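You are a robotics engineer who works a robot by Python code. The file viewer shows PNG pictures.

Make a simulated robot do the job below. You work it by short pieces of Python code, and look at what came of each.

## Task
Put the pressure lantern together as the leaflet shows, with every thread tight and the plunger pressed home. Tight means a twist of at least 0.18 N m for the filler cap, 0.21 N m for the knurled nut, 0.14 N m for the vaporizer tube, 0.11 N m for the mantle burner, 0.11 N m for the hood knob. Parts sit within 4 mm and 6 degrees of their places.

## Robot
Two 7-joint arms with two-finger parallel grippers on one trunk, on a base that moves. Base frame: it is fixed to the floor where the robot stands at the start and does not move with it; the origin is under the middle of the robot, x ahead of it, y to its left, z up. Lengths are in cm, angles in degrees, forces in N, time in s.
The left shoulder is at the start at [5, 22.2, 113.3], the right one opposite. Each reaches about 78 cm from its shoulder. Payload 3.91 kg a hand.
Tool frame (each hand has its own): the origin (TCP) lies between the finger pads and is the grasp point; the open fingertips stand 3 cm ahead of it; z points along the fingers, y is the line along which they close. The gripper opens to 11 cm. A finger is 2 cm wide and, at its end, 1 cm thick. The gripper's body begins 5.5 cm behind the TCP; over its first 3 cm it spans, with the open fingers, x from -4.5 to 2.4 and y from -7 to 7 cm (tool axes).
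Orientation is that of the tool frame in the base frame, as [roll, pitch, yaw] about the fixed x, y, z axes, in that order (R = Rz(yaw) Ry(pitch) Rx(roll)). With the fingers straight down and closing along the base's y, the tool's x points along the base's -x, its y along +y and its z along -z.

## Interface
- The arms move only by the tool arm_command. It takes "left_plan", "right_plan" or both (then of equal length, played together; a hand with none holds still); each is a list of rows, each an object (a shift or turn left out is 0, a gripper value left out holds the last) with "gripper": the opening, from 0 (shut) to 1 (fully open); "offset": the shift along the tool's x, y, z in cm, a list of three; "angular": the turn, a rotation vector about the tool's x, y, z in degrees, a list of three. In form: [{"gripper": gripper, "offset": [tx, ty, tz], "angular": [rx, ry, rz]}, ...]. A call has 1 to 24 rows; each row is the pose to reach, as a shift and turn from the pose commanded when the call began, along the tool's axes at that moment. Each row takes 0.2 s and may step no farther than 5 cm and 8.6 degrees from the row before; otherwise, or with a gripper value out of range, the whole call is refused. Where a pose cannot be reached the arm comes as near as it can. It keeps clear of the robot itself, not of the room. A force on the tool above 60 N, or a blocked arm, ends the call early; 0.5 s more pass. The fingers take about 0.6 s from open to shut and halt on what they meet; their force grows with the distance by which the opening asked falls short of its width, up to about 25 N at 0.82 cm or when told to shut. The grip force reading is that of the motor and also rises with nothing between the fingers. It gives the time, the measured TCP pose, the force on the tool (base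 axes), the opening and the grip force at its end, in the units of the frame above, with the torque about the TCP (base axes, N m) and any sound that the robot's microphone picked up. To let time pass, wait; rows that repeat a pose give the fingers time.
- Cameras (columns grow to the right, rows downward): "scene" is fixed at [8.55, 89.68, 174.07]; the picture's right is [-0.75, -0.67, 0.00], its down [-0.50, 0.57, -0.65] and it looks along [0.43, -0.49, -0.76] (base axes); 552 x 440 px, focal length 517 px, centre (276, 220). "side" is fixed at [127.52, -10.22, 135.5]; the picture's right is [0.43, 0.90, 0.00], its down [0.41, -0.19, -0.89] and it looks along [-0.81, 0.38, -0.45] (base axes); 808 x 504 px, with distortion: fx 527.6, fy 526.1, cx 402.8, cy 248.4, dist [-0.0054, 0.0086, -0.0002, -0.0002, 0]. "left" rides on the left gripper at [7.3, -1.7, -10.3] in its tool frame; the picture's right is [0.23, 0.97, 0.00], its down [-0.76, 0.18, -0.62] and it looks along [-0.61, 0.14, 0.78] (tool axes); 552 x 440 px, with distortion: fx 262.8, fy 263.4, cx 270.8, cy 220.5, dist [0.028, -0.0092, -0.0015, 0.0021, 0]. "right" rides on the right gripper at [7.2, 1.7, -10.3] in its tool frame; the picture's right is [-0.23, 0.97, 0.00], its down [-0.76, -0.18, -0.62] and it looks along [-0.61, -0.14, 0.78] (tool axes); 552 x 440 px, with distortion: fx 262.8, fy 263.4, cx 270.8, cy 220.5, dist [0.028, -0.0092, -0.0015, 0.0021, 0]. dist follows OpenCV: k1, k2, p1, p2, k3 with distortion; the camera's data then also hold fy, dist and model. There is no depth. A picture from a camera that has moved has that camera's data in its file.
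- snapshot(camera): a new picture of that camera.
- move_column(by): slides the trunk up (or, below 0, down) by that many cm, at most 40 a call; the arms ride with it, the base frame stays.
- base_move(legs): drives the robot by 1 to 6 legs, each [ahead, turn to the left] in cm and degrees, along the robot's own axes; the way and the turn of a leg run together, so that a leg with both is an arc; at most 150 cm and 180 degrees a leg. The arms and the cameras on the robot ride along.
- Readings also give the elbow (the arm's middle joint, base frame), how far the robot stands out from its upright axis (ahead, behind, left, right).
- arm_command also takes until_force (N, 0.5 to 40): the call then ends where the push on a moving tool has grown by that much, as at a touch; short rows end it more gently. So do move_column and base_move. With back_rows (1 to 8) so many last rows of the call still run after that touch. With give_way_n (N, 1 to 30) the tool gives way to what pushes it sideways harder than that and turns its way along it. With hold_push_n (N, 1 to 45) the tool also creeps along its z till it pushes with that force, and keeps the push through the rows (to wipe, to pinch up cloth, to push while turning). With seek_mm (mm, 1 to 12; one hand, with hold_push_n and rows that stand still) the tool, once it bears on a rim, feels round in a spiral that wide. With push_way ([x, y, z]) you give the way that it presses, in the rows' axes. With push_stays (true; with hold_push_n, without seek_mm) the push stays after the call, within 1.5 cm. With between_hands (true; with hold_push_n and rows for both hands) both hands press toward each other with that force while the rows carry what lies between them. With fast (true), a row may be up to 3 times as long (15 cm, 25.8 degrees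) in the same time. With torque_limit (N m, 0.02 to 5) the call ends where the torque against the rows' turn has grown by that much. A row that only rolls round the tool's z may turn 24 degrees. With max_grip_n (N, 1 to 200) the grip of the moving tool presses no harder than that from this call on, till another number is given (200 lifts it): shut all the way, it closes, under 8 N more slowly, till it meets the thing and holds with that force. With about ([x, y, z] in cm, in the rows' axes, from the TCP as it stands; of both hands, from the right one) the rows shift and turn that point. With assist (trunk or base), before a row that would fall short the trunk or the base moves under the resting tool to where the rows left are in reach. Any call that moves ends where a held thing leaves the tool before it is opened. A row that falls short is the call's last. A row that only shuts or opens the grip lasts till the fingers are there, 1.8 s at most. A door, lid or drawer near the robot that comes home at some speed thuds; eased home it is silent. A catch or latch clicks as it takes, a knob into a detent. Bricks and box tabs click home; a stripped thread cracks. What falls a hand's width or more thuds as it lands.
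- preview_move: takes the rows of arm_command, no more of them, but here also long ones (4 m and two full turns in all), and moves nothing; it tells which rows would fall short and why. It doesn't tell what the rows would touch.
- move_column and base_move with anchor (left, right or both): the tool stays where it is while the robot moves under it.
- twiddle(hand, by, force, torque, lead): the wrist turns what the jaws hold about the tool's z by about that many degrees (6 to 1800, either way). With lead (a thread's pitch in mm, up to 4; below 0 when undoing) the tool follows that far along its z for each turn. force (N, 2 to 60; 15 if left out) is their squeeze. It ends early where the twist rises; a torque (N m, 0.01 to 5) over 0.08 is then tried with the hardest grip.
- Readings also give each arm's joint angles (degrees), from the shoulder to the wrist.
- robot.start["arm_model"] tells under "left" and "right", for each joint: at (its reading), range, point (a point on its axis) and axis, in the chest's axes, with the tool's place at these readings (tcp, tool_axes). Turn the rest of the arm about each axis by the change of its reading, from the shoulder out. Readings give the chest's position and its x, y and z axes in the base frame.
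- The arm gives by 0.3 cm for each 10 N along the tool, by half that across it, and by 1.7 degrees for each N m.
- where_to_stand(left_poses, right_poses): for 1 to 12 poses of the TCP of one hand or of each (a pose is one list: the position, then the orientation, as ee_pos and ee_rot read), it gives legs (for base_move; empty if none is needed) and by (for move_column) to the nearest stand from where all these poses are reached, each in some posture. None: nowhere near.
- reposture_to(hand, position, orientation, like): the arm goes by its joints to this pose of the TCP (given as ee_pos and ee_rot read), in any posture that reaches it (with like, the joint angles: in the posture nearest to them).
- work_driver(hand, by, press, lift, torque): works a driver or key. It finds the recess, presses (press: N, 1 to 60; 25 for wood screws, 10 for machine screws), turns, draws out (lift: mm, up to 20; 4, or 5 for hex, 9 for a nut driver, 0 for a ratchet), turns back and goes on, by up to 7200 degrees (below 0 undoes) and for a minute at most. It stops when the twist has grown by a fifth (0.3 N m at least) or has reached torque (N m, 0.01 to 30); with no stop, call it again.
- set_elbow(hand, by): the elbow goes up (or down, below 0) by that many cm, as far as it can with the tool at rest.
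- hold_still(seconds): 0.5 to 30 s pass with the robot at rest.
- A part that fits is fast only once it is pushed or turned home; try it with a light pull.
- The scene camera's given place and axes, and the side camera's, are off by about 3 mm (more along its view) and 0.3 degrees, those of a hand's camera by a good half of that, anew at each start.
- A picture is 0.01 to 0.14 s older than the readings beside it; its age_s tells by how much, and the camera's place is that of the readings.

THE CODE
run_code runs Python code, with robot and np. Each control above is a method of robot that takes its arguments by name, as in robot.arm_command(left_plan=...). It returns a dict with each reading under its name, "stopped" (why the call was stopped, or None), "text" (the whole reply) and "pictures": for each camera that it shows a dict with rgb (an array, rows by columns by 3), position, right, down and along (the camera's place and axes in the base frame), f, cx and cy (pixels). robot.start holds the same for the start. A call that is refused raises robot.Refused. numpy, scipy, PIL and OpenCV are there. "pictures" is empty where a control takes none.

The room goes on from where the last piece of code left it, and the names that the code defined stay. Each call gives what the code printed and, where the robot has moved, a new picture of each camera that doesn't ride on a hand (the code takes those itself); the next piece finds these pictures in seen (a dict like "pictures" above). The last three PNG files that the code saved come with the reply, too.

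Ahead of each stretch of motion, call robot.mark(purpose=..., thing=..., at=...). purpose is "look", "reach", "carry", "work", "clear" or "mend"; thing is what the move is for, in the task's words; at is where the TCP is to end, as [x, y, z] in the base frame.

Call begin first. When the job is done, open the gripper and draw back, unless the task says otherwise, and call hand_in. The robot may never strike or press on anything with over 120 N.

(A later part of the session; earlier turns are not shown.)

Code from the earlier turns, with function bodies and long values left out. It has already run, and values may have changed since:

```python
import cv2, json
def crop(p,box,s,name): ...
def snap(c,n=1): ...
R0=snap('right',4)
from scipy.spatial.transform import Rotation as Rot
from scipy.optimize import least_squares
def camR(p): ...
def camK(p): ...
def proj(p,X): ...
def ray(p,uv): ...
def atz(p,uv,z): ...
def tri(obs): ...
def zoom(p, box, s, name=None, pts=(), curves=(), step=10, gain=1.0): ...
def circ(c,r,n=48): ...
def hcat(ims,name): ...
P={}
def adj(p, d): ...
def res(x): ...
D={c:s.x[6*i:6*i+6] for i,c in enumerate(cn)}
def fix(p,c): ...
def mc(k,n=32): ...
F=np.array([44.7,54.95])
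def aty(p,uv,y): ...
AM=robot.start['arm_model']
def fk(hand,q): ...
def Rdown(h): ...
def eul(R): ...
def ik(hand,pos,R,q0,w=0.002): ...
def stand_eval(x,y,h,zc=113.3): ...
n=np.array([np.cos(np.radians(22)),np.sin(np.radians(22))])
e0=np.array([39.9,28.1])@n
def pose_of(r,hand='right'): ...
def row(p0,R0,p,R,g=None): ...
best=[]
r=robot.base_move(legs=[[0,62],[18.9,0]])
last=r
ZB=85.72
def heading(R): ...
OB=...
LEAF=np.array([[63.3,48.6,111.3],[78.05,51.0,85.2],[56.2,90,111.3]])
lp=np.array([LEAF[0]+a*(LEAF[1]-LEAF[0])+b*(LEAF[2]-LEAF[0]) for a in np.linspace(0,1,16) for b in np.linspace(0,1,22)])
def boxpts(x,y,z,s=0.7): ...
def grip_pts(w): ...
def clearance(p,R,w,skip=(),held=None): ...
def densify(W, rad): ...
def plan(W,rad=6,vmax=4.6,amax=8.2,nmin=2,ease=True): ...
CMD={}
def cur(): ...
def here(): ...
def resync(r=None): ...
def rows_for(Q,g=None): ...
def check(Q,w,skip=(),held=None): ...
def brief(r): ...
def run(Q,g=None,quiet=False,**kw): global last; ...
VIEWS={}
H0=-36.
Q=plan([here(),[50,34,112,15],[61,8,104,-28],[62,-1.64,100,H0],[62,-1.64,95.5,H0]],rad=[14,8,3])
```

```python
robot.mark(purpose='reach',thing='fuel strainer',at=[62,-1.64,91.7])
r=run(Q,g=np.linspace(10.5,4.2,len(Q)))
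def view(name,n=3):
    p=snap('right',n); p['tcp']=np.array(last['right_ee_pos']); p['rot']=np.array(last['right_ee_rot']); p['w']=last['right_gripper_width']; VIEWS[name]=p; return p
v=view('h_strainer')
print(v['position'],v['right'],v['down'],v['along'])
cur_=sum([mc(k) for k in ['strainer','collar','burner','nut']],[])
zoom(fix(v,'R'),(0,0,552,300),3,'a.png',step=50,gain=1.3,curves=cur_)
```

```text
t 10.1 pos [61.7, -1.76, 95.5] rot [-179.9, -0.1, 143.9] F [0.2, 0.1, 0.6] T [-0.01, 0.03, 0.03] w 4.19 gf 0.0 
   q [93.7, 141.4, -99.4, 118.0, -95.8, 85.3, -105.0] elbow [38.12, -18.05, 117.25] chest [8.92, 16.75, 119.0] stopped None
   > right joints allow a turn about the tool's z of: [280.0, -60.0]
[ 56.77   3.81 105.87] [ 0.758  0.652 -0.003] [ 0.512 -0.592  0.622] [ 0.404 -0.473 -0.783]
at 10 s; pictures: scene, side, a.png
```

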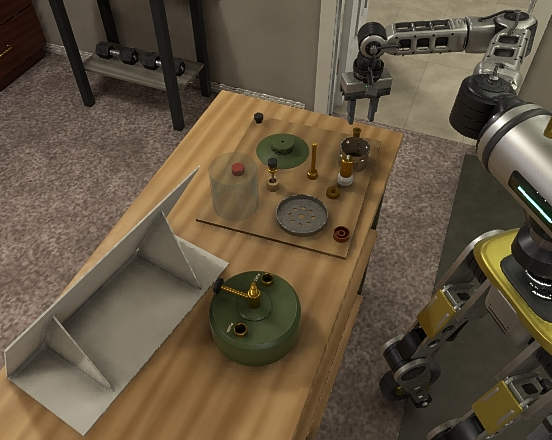

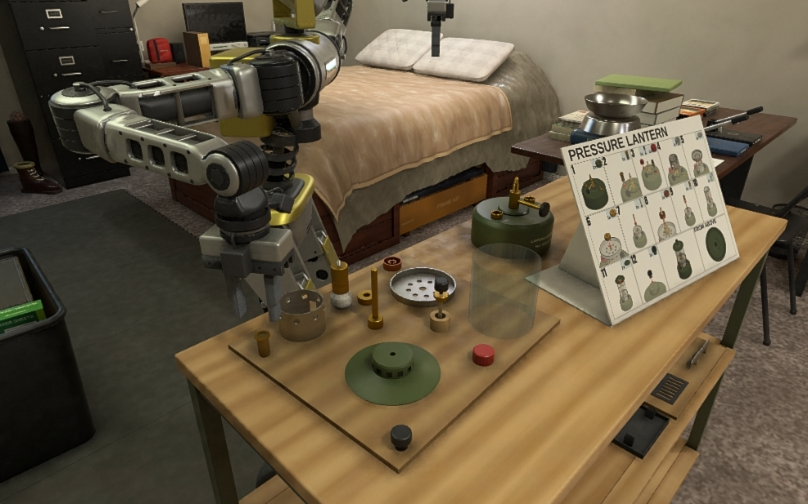

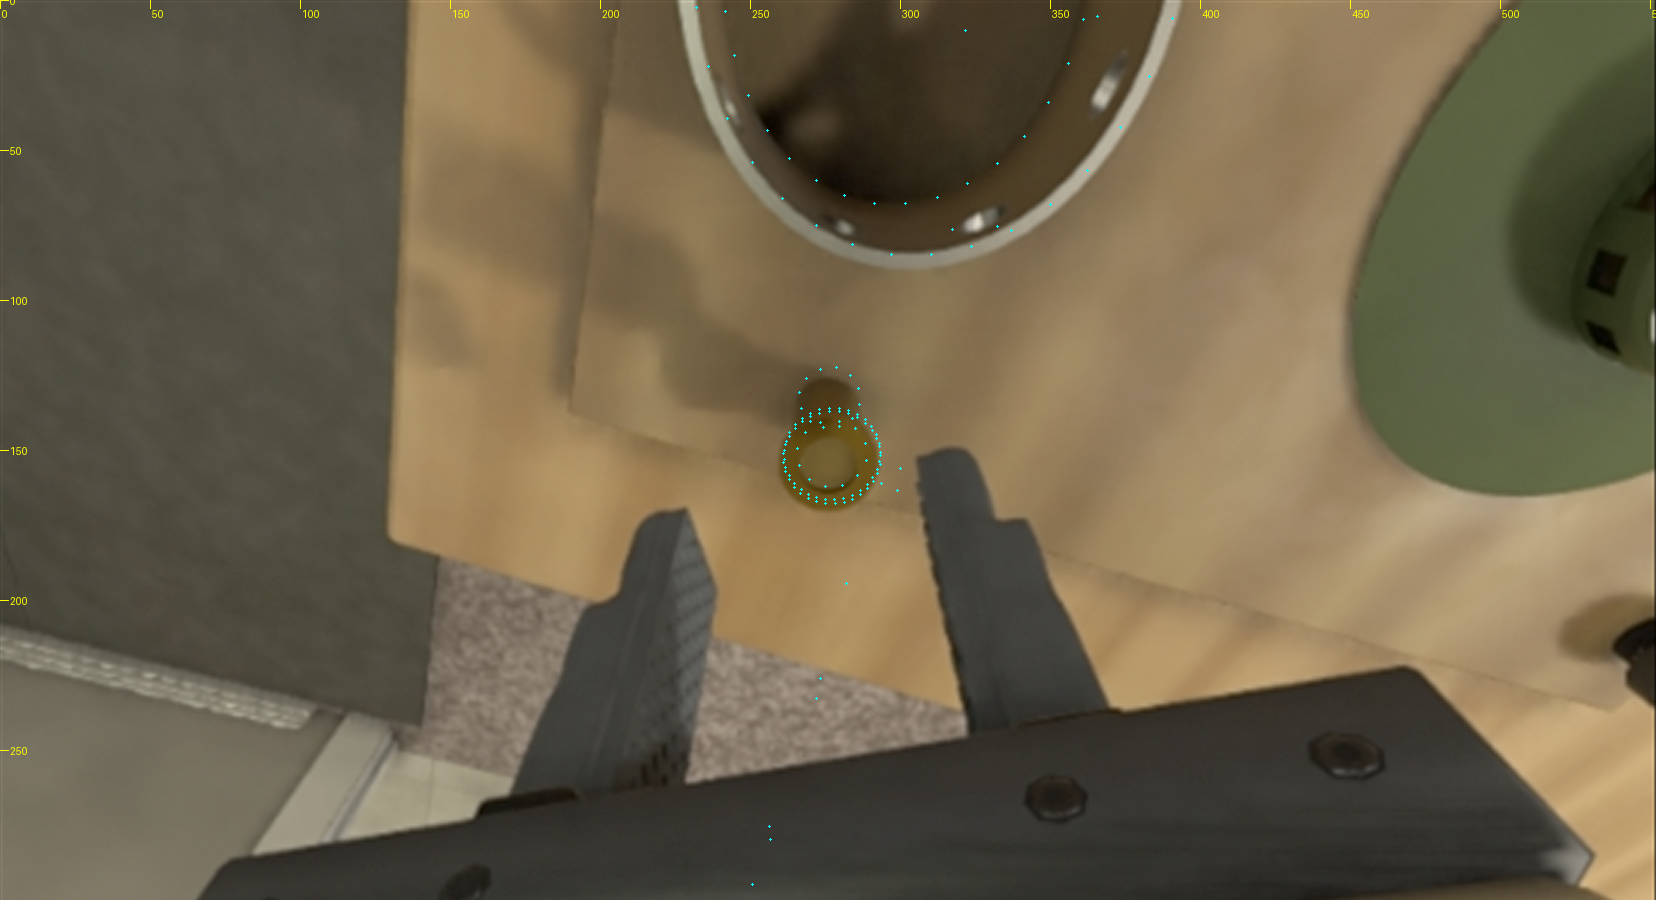

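```python
resync()
R0['tcp']=np.array(robot.start['right_ee_pos']);R0['rot']=np.array(robot.start['right_ee_rot']);R0['w']=11.0
def toolcam(p):
    Rt=Rot.from_euler('xyz',p['rot'],degrees=True).as_matrix()
    return Rt.T@(p['position']-p['tcp']), camR(p)@Rt
for k in ('s0','h_strainer'): print(toolcam(VIEWS[k]))
def fpts(p,w):
    Rt=Rot.from_euler('xyz',p['rot'],degrees=True).as_matrix()
    return [p['tcp']+Rt@np.array([x,s*w/2,z]) for s in(-1,1) for x in(-1,1) for z in (3,0)]
s1=dict(R0); s1['rgb']=VIEWS['s1']['rgb']
hcat([zoom(R0,(150,170,200,240),14,gain=1.6,pts=fpts(R0,11)),zoom(s1,(355,125,405,195),14,gain=1.6,pts=fpts(R0,11))],'a.png')
hcat([zoom(v,(205,160,255,230),14,gain=1.6,pts=fpts(v,4.19)),zoom(v,(290,140,340,210),14,gain=1.6,pts=fpts(v,4.19))],'b.png')
zoom(v,(250,115,305,180),16,'c.png',gain=1.3)
```

```text
(array([  7.283,   1.605, -10.317]), array([[-0.224,  0.975,  0.002],
       [-0.763, -0.174, -0.623],
       [-0.607, -0.141,  0.782]]))
(array([  7.283,   1.578, -10.36 ]), array([[-0.228,  0.974,  0.001],
       [-0.762, -0.178, -0.623],
       [-0.606, -0.143,  0.782]]))
at 10 s; pictures: a.png, b.png, c.png
```

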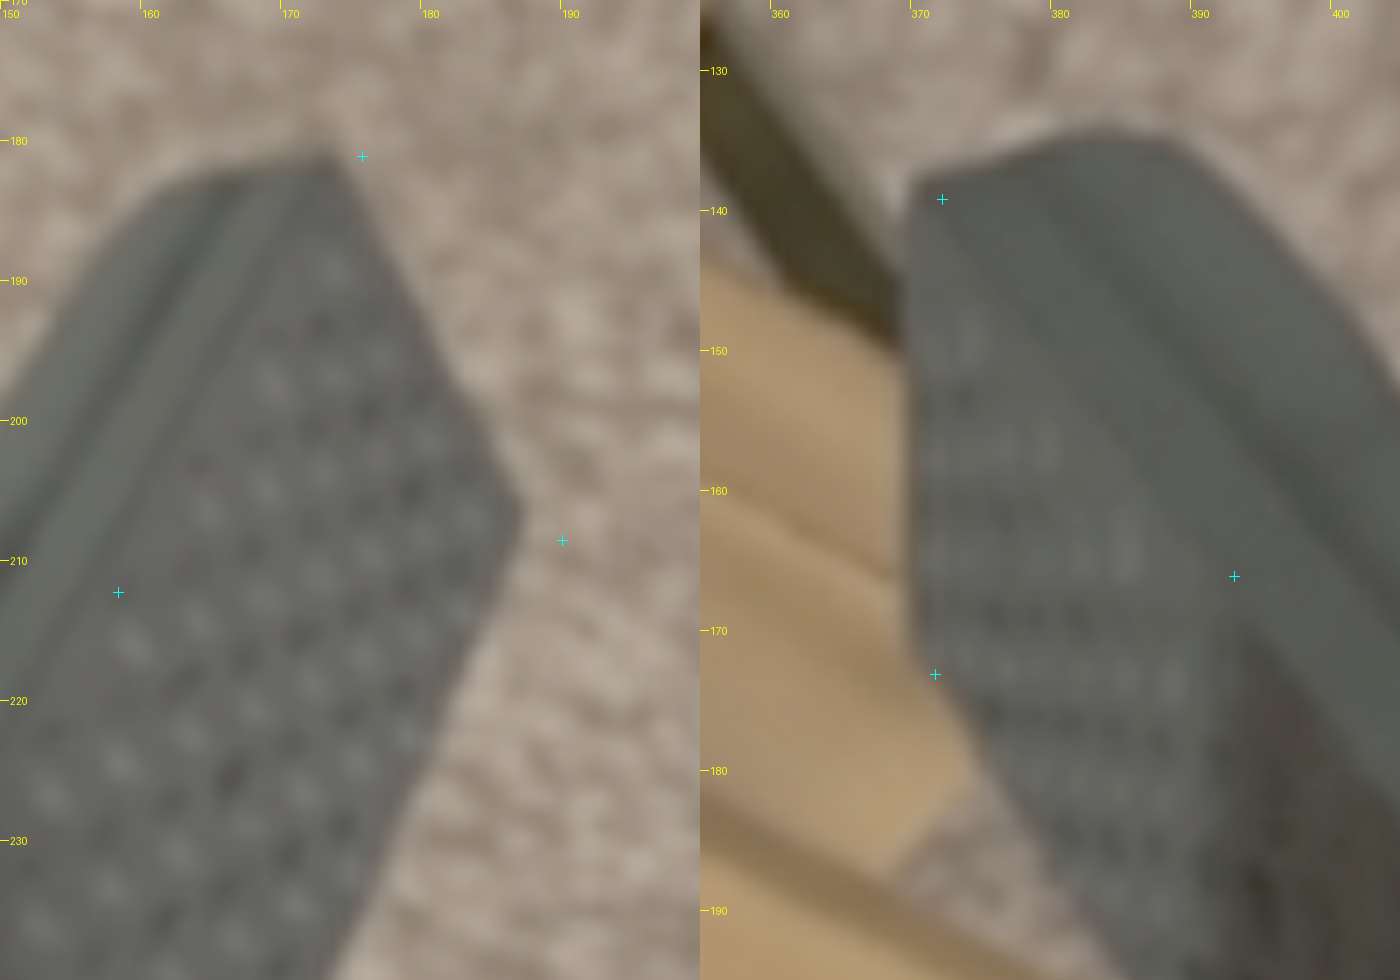

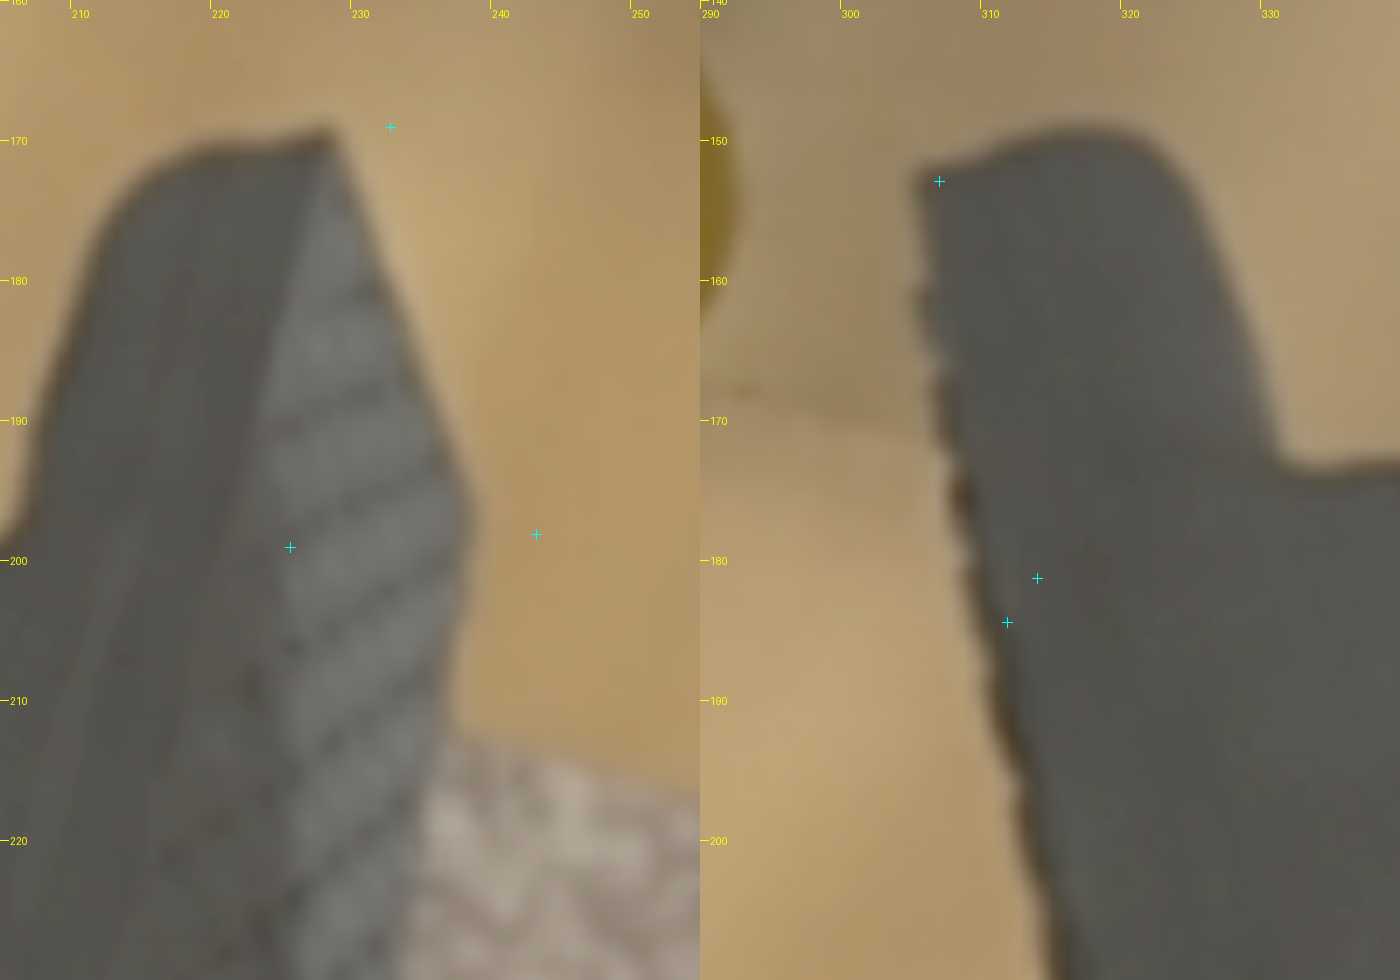

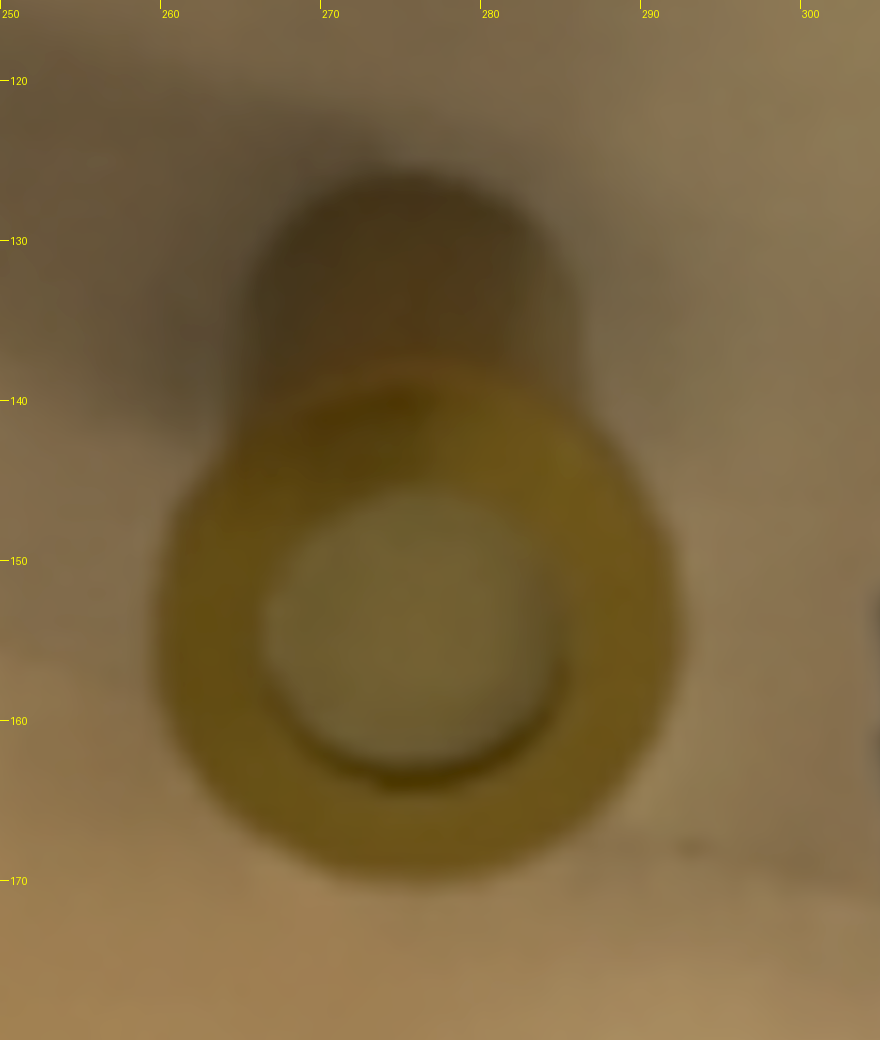

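```python
for i in range(3):
    r=robot.snapshot(camera='right'); p=r['pictures']['right']
    print(r['text'][:400].replace('\n',' | ')); print([k for k in r if k not in('pictures','text')])
    print(p['position'],[np.round(p[k],4).tolist() for k in('right','down','along')],p['age_s'])
pv=VIEWS['s1']; pv['tcp']=np.array([21.2,48.6,122.33]); pv['rot']=np.array([180.0,0.1,-118.1]); pv['w']=11.0
for k in ('s0','s1','h_strainer'):
    a,b=toolcam(VIEWS[k]); print(a,Rot.from_matrix(b).as_euler('xyz',degrees=True))
```

```text
taken
['stopped', 'taken']
[ 56.77   3.81 105.87] [[0.7579, 0.6524, -0.003], [0.5124, -0.5924, 0.6217], [0.4037, -0.4727, -0.7833]] 0.039
taken
['stopped', 'taken']
[ 56.77   3.81 105.87] [[0.7579, 0.6524, -0.003], [0.5124, -0.5924, 0.6217], [0.4037, -0.4727, -0.7833]] 0.039
taken
['stopped', 'taken']
[ 56.77   3.81 105.87] [[0.7579, 0.6524, -0.003], [0.5124, -0.5924, 0.6217], [0.4037, -0.4727, -0.7833]] 0.039
[  7.283   1.605 -10.317] [ -10.229   37.34  -106.373]
[  7.271   1.697 -10.293] [ -10.339   37.164 -106.686]
[  7.283   1.578 -10.36 ] [ -10.334   37.309 -106.658]
at 10 s; pictures: none, as the robot has not moved
```

```python
from scipy.ndimage import map_coordinates, gaussian_filter
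def mean_mount():
    vs=[v for v in VIEWS.values() if 'tcp' in v]
    t=np.mean([toolcam(v)[0] for v in vs],0); R=Rot.from_matrix([toolcam(v)[1] for v in vs]).mean().as_matrix()
    return t,R
tG,RG=mean_mount()
base_cam=dict(R0); base_cam['position']=tG; base_cam['right'],base_cam['down'],base_cam['along']=RG
FC=[(11,-1,1,(173.8,181.0)),(11,-1,-1,(187.7,206.3)),(11,1,1,(369.8,137.7)),(11,1,-1,(369.7,171.0)),(4.19,-1,1,(228.7,168.9)),(4.19,-1,-1,(239.1,196.0)),(4.19,1,1,(305.0,151.9))]
def res_f(x):
    c=adj(base_cam,x[:6]); r=list(x[:6]/np.array([.15,.15,.25,.15,.15,.15]))+[x[6]/0.15,(x[7]-1)/0.08]
    for w,s,sx,uv in FC: r+=list((proj(c,[sx*x[7],s*(w+x[6])/2,3.0])-uv)/0.4)
    return np.array(r)
s=least_squares(res_f,np.r_[np.zeros(7),1]); print(s.x,s.fun, np.sqrt(np.diag(np.linalg.inv(s.jac.T@s.jac)))); print('earlier',D['R'])
DR=s.x[:6].copy(); print(adj(base_cam,DR)['position'])
def toolpose(v,wc=0.6):
    Rt=Rot.from_euler('xyz',v['rot'],degrees=True).as_matrix()
    Rc=camR(v).T@RG; pc=v['position']-Rc@tG
    R=Rot.from_matrix([Rt,Rc]).mean(weights=[1-wc,wc]).as_matrix()
    return (1-wc)*v['tcp']+wc*pc,R
def cal(v,d=None,wc=0.6):
    p,R=toolpose(v,wc); c=adj(base_cam,DR if d is None else d); q=dict(v)
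    q['position']=p+R@c['position']; q['right'],q['down'],q['along']=camR(c)@R.T; q['tp']=p; q['tR']=R
    return q
def edges(p,c,r,arc=(0,360),n=48,rng=4,pol=0,mask=None,minq=2.0):
    # edge points near the projected horizontal circle
    t=np.radians(np.linspace(arc[0],arc[1],n,endpoint=(arc[1]-arc[0])<360))
    f=lambda rr,tt: proj(p,np.asarray(c)+rr*np.stack([np.cos(tt),np.sin(tt),0*tt],-1))
    u=f(r,t); tg=f(r,t+.01)-u; nn=np.stack([tg[:,1],-tg[:,0]],1); nn/=np.linalg.norm(nn,axis=1)[:,None]
    nn*=np.sign(((f(r*1.05,t)-u)*nn).sum(1))[:,None]
    im=gaussian_filter(p['rgb'].astype(float),(.6,.6,0)); ss=np.arange(-rng,rng+.01,.1); out=[]
    for ui,ni in zip(u,nn):
        if not(3<ui[0]<im.shape[1]-4 and 3<ui[1]<im.shape[0]-4): continue
        if mask is not None and not mask(ui): continue
        q=ui+ss[:,None]*ni
        pr=np.stack([map_coordinates(im[...,k],[q[:,1],q[:,0]],order=1) for k in range(3)],1)
        g=np.gradient(gaussian_filter(pr,(4,0),mode='nearest'),axis=0)*10
        m=np.linalg.norm(g,axis=1) if pol==0 else pol*g.sum(1)/1.7
        i=int(np.argmax(m))
        if 1<i<len(ss)-2 and m[i]>minq: out.append(q[i])
    return np.array(out)
def backz(p,E,z):
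    K,d=camK(p); q=cv2.undistortPoints(np.float64(E).reshape(-1,1,2),K,d).reshape(-1,2)
    Vv=np.c_[q,np.ones(len(q))]@camR(p)
    return p['position']+Vv*((z-p['position'][2])/Vv[:,2])[:,None]
def fitc(p,c,r,fixr=False,it=2,rng=4,**kw):
    c=np.array(c,float)
    for k in range(it):
        E=edges(p,c,r,rng=rng if k==0 else min(rng,2),**kw); X=backz(p,E,c[2])
        s=least_squares(lambda x:np.hypot(X[:,0]-x[0],X[:,1]-x[1])-(r if fixr else x[2]),[c[0],c[1],r],loss='soft_l1',f_scale=0.02)
        c[:2]=s.x[:2]; r=r if fixr else s.x[2]
    print('centre',c,'r %.3f n %d med %.3f'%(r,len(E),np.median(np.abs(s.fun))))
    return c,r,E
vc=cal(v); print(vc['tp'],eul(vc['tR']))
c0=atz(vc,(276,154),89.2)
c1,r1,E1=fitc(vc,c0,1.12,arc=(-36-135,-36+135))
c2,r2,E2=fitc(vc,[*c1[:2],ZB+.03],0.8,arc=(144-70,144+70),rng=3)
c3,r3,E3=fitc(vc,[*P['collar'][:2],90.65],3.75,arc=(-130,50),rng=5,pol=-1)
zoom(vc,(250,115,305,180),16,'c.png',gain=1.3,pts=list(E1)+list(E2),curves=[circ(c1,r1),circ([*c1[:2],ZB],0.8)])
```

```text
[ 0.132  0.124 -0.174  0.052  0.001  0.021  0.16   0.963] [ 0.879  0.828 -0.695  0.348  0.007  0.142  1.07  -0.467 -0.22  -1.28  -0.367  0.913  0.093  0.547 -0.151 -1.557  0.691 -0.484  0.105  1.234 -0.054  0.812] [0.041 0.041 0.074 0.144 0.136 0.092 0.043 0.011]
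earlier [ 0.001  0.117 -0.194  0.082 -0.018 -0.058]
[  7.259   1.758 -10.536]
[61.683 -1.787 95.526] [-179.911   -0.07   143.864]
centre [62.127 -1.72  89.2  ] r 1.149 n 48 med 0.010
centre [62.144 -1.746 85.75 ] r 0.836 n 48 med 0.007
centre [57.882  5.295 90.65 ] r 3.725 n 44 med 0.006
at 10 s; pictures: c.png
```

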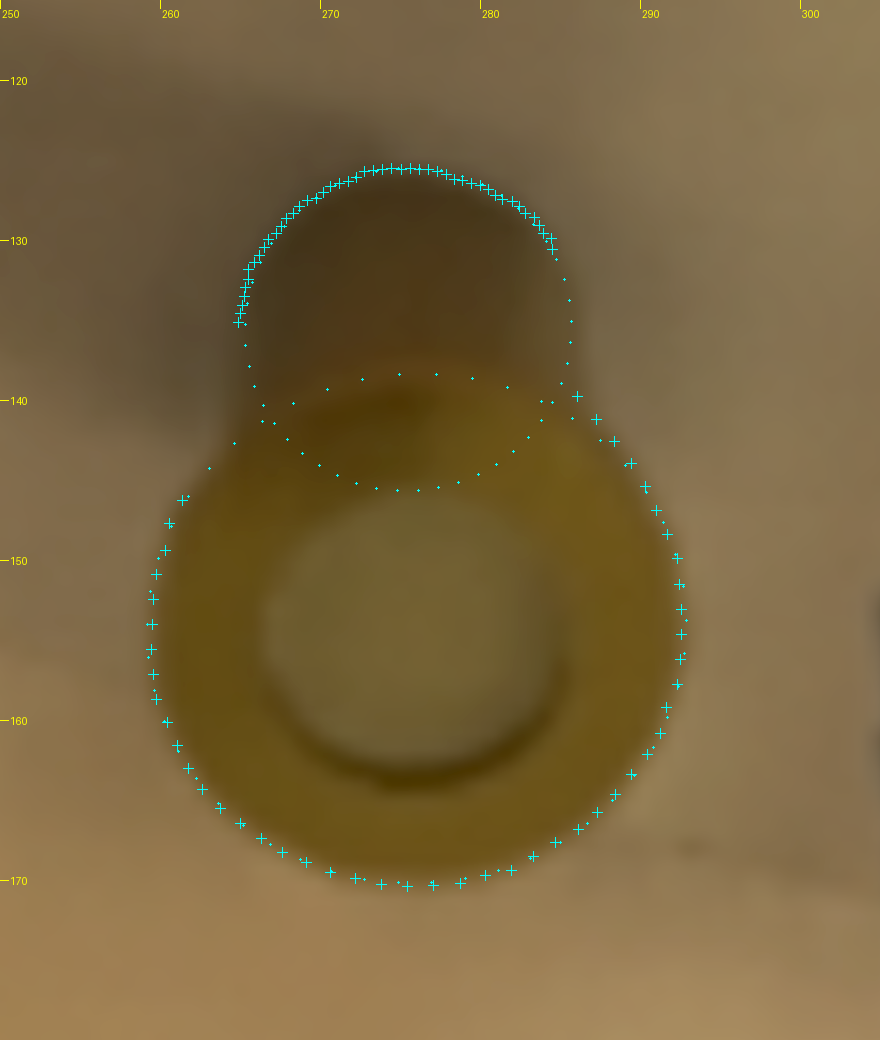

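```python
def setcmd(vc):
    h=heading(vc['tR']); h+=360*np.round((CMD['h']-h)/360)
    CMD.update(p=vc['tp'].copy(),R=vc['tR'].copy(),h=h)
setcmd(vc)
def grasp(xy,ztcp,h,wopen,force=200,wclose=0,rad=2.0,vmax=2.5):
    s=here(); t=np.array([*xy[:2],ztcp,h])
    mid=np.array([*xy[:2],ztcp+0.6*(s[2]-ztcp),h])
    Q=plan([s,mid,t],rad=rad,vmax=vmax,nmin=3)
    Q=np.vstack([Q,t,t,t]); g=[wopen]*(len(Q)-2)+[wclose]*2
    r=run(Q,g=g,max_grip_n=force); return r
r=grasp([62.13,-1.73],91.7,H0,4.2,force=14)
v=view('g_strainer'); vc=cal(v); print(vc['tp'],eul(vc['tR']))
S=snap('side',3)
hcat([zoom(vc,(220,110,340,240),7,gain=1.3,pts=[vc['tp']+vc['tR']@[0,0,2.5]]),zoom(fix(S,'S'),(225,290,305,370),10,gain=1.3)],'a.png')
```

```text
t 12.8 pos [62.3, -1.69, 91.72] rot [-179.8, 0.0, 143.9] F [0.8, 0.2, -0.2] T [-0.02, 0.01, 0.0] w 2.17 gf 15.0 
   q [96.8, 139.6, -108.2, 115.0, -100.6, 80.0, -105.0] elbow [39.12, -17.63, 116.19] chest [8.99, 16.71, 119.33] stopped None
   > right joints allow a turn about the tool's z of: [280.0, -60.0]
[62.386 -1.641 91.687] [-179.799    0.014  143.95 ]
at 13 s; pictures: scene, side, a.png
```

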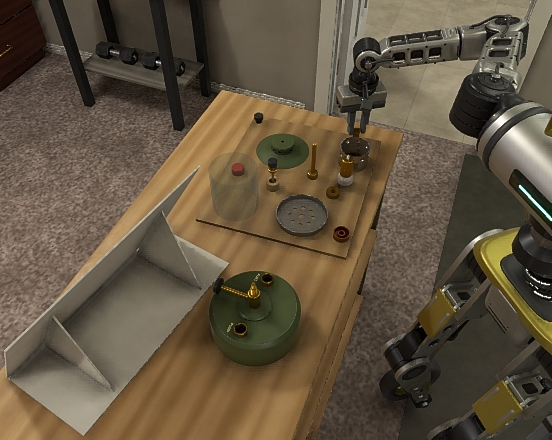

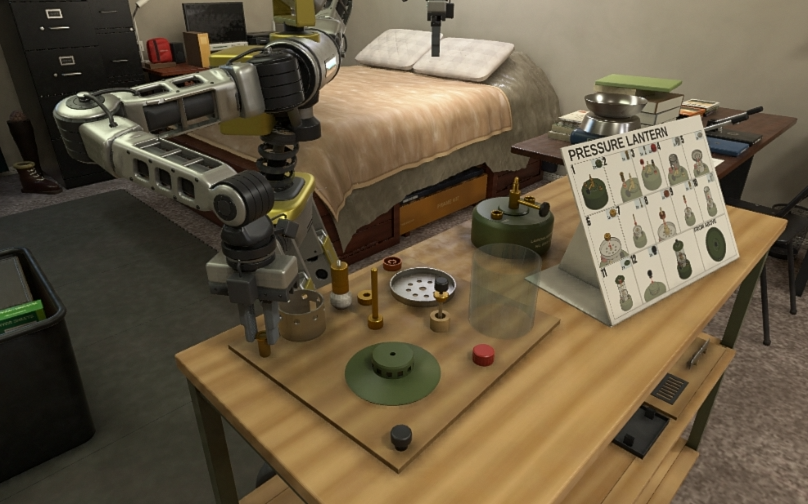

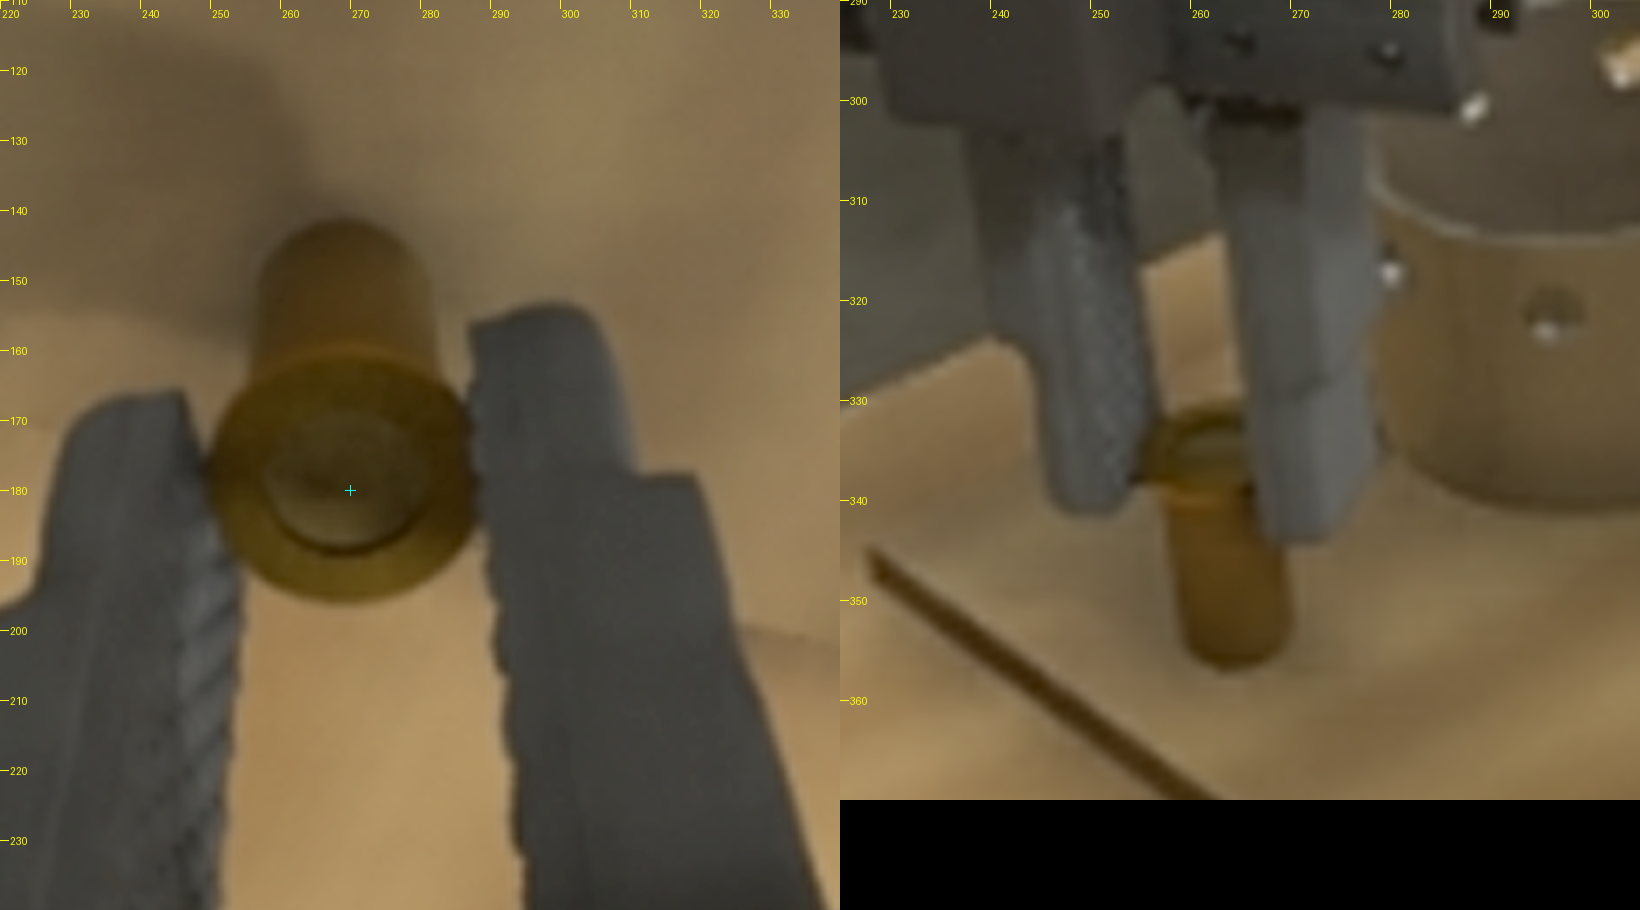

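```python
def toolview(v):
    # camera in a frame where the tool is at the origin, fingers down, heading 0: X=-tool x, Y=tool y, Z=-tool z
    q=dict(v); c=adj(base_cam,DR); R=Rdown(0)
    q['position']=R@c['position']; q['right'],q['down'],q['along']=camR(c)@R.T; return q
tv=toolview(v)
ca,ra,Ea=fitc(tv,atz(tv,(269,177.5),-2.45),1.15,arc=(-60,60),fixr=True,rng=3)
cb,rb,Eb=fitc(tv,[*ca[:2],ZB+.03-91.69],0.83,arc=(110,250),rng=3)
CMD['p']=np.array([62.42,-1.61,91.68])
def heldcyl(r,z0,z1,x=0,y=0): return np.vstack([circ([x,y,z],r,16) for z in np.linspace(z0,z1,4)])
del OB['strainer']
fu=P['fuel']
Q=plan([here(),[62.4,-1.6,106,H0],[56,30,107,H0],[fu[0],fu[1],107,H0],[fu[0],fu[1],101.6,H0]],rad=[7,12,4])
Q=np.vstack([Q,Q[-1]])
check(Q,2.2,held=heldcyl(0.83,2.5,6.0))
```

```text
centre [-0.104 -0.024 -2.45 ] r 1.150 n 48 med 0.006
centre [-0.052 -0.076 -5.94 ] r 0.838 n 48 med 0.006
rows 18 min clearance (2.2, 'fuel') at [ 46.494  49.462 101.6   -36.   ] | every row is in reach
at 13 s; pictures: scene, side
```

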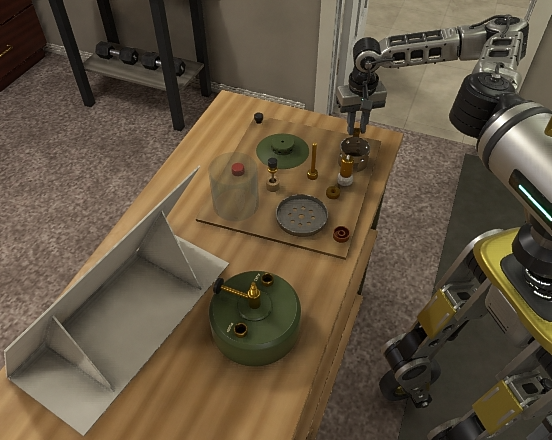

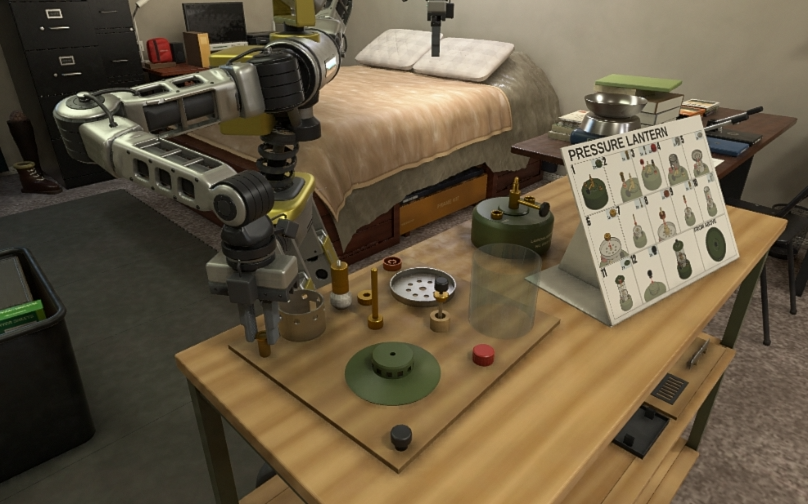

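```python
Q=plan([here(),[62.4,-1.6,106,H0],[56,30,107.5,H0],[fu[0],fu[1],107.5,H0],[fu[0],fu[1],103,H0]],rad=[7,12,3.5]); Q=np.vstack([Q,Q[-1]])
robot.mark(purpose='carry',thing='fuel strainer',at=[fu[0],fu[1],96.5])
r=run(Q)
v=view('h_fuel'); vc=cal(v); print(vc['tp'],eul(vc['tR']))
fc=[circ([*F,92.3],3.2),circ([*F,96.46],1.05,16),circ([*F,99.5],0.4,12),circ(P['fuel'],1.15,16),circ(P['pump'],1.15,16)]
zoom(vc,(120,0,480,260),4.5,'a.png',gain=1.3,curves=fc,step=20)
```

```text
t 16.7 pos [46.32, 49.51, 102.88] rot [-180.0, 0.2, 143.9] F [-0.4, 0.4, -0.2] T [0.0, 0.02, 0.0] w 2.17 gf 14.3 
   q [83.9, 40.0, -77.1, 96.8, -93.8, 99.5, -26.2] elbow [57.81, 23.5, 117.35] chest [8.95, 16.72, 119.51] stopped None
   > right joints allow a turn about the tool's z of: [200.0, -140.0]
[ 46.372  49.569 102.95 ] [179.902   0.243 143.945]
at 17 s; pictures: scene, side, a.png
```

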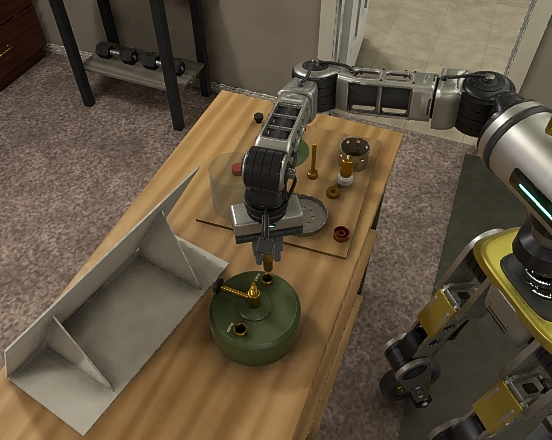

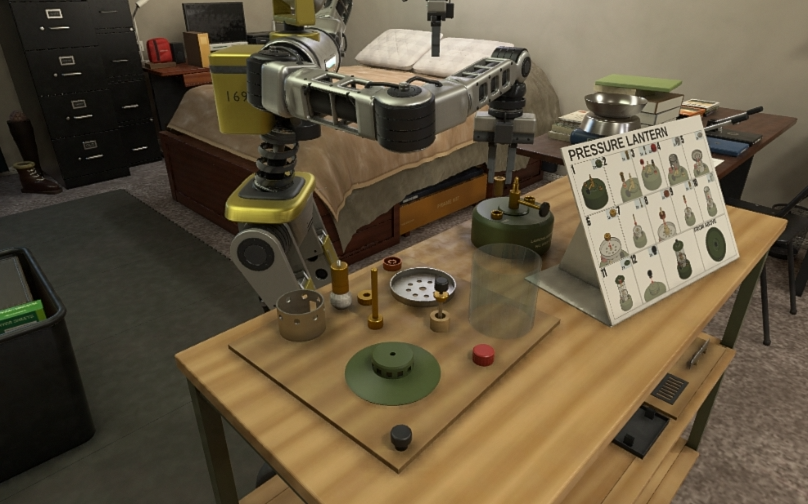

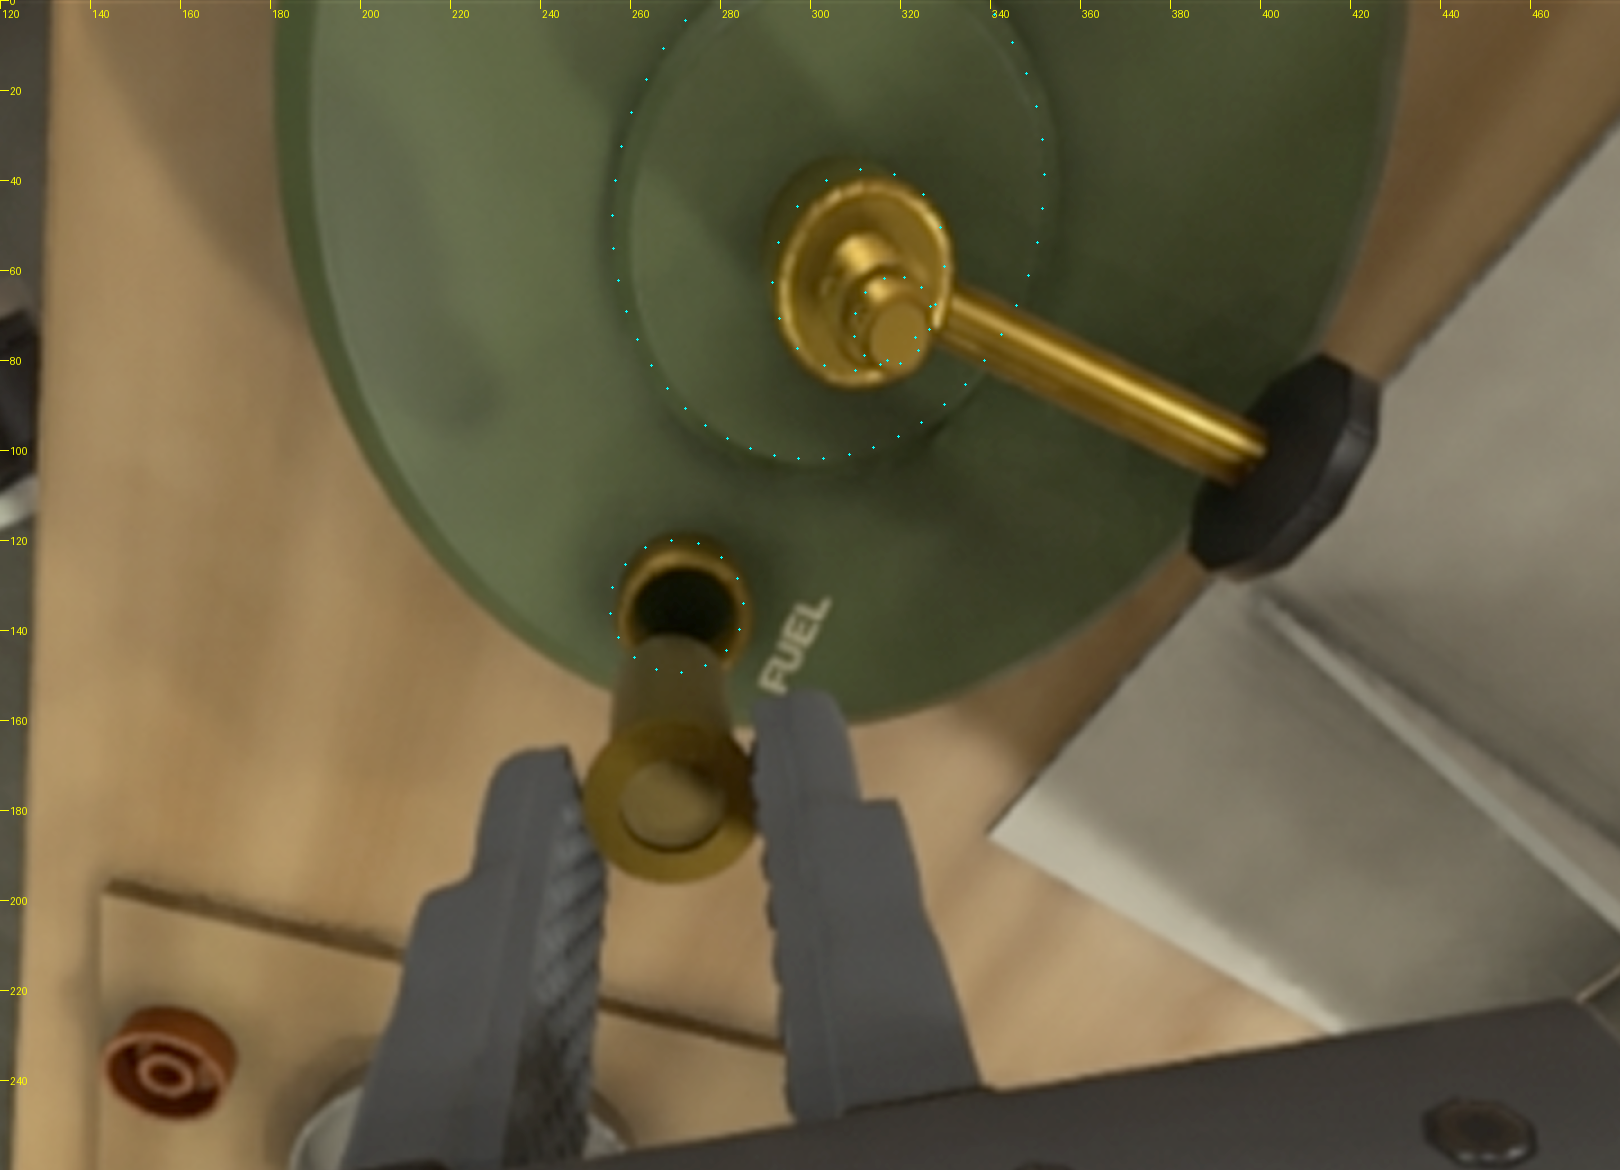

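```python
notheld=lambda u: not(254<u[0]<284 and u[1]>139)
cf,rf,Ef=fitc(vc,atz(vc,(272,137),93.35),0.88,arc=(144-100,144+100),rng=3,pol=1,mask=notheld)
cs,rs,Es=fitc(vc,atz(vc,(312,63),96.46),1.08,arc=(-170,60),rng=3,pol=-1)
ccup,rcup,Ecup=fitc(vc,atz(vc,(156.5,238.5),86.95),0.55,rng=2,pol=1)
s1c=cal(VIEWS['s1'])
hcat([zoom(vc,(250,30,340,160),8,gain=1.3,pts=list(Ef)+list(Es)+[cf,cs],curves=[circ(cf,1.15,24)]),zoom(s1c,(170,190,250,250),10,gain=1.3,pts=[P['pump'],P['shoulder'],P['tip']])],'a.png')
zoom(s1c,(10,45,110,150),9,'b.png',gain=1.3,pts=[P['cup'],P['tray'],P['bc2']])
S=snap('side',3); C=snap('scene',3)
sb=vc['tp']+Rdown(H0)@Rdown(0).T@cb
hcat([zoom(fix(S,'S'),(475,160,525,225),14,gain=1.3,curves=[circ(sb,0.83,16),circ(cf,1.15,16)]),zoom(fix(C,'C'),(245,240,295,300),14,gain=1.3,curves=[circ(sb,0.83,16),circ(cf,1.15,16)])],'c.png')
```

```text
centre [46.705 49.389 93.35 ] r 0.941 n 43 med 0.008
centre [44.874 54.893 96.46 ] r 1.059 n 48 med 0.009
centre [45.735 26.586 86.95 ] r 0.445 n 48 med 0.014
at 17 s; pictures: a.png, b.png, c.png
```

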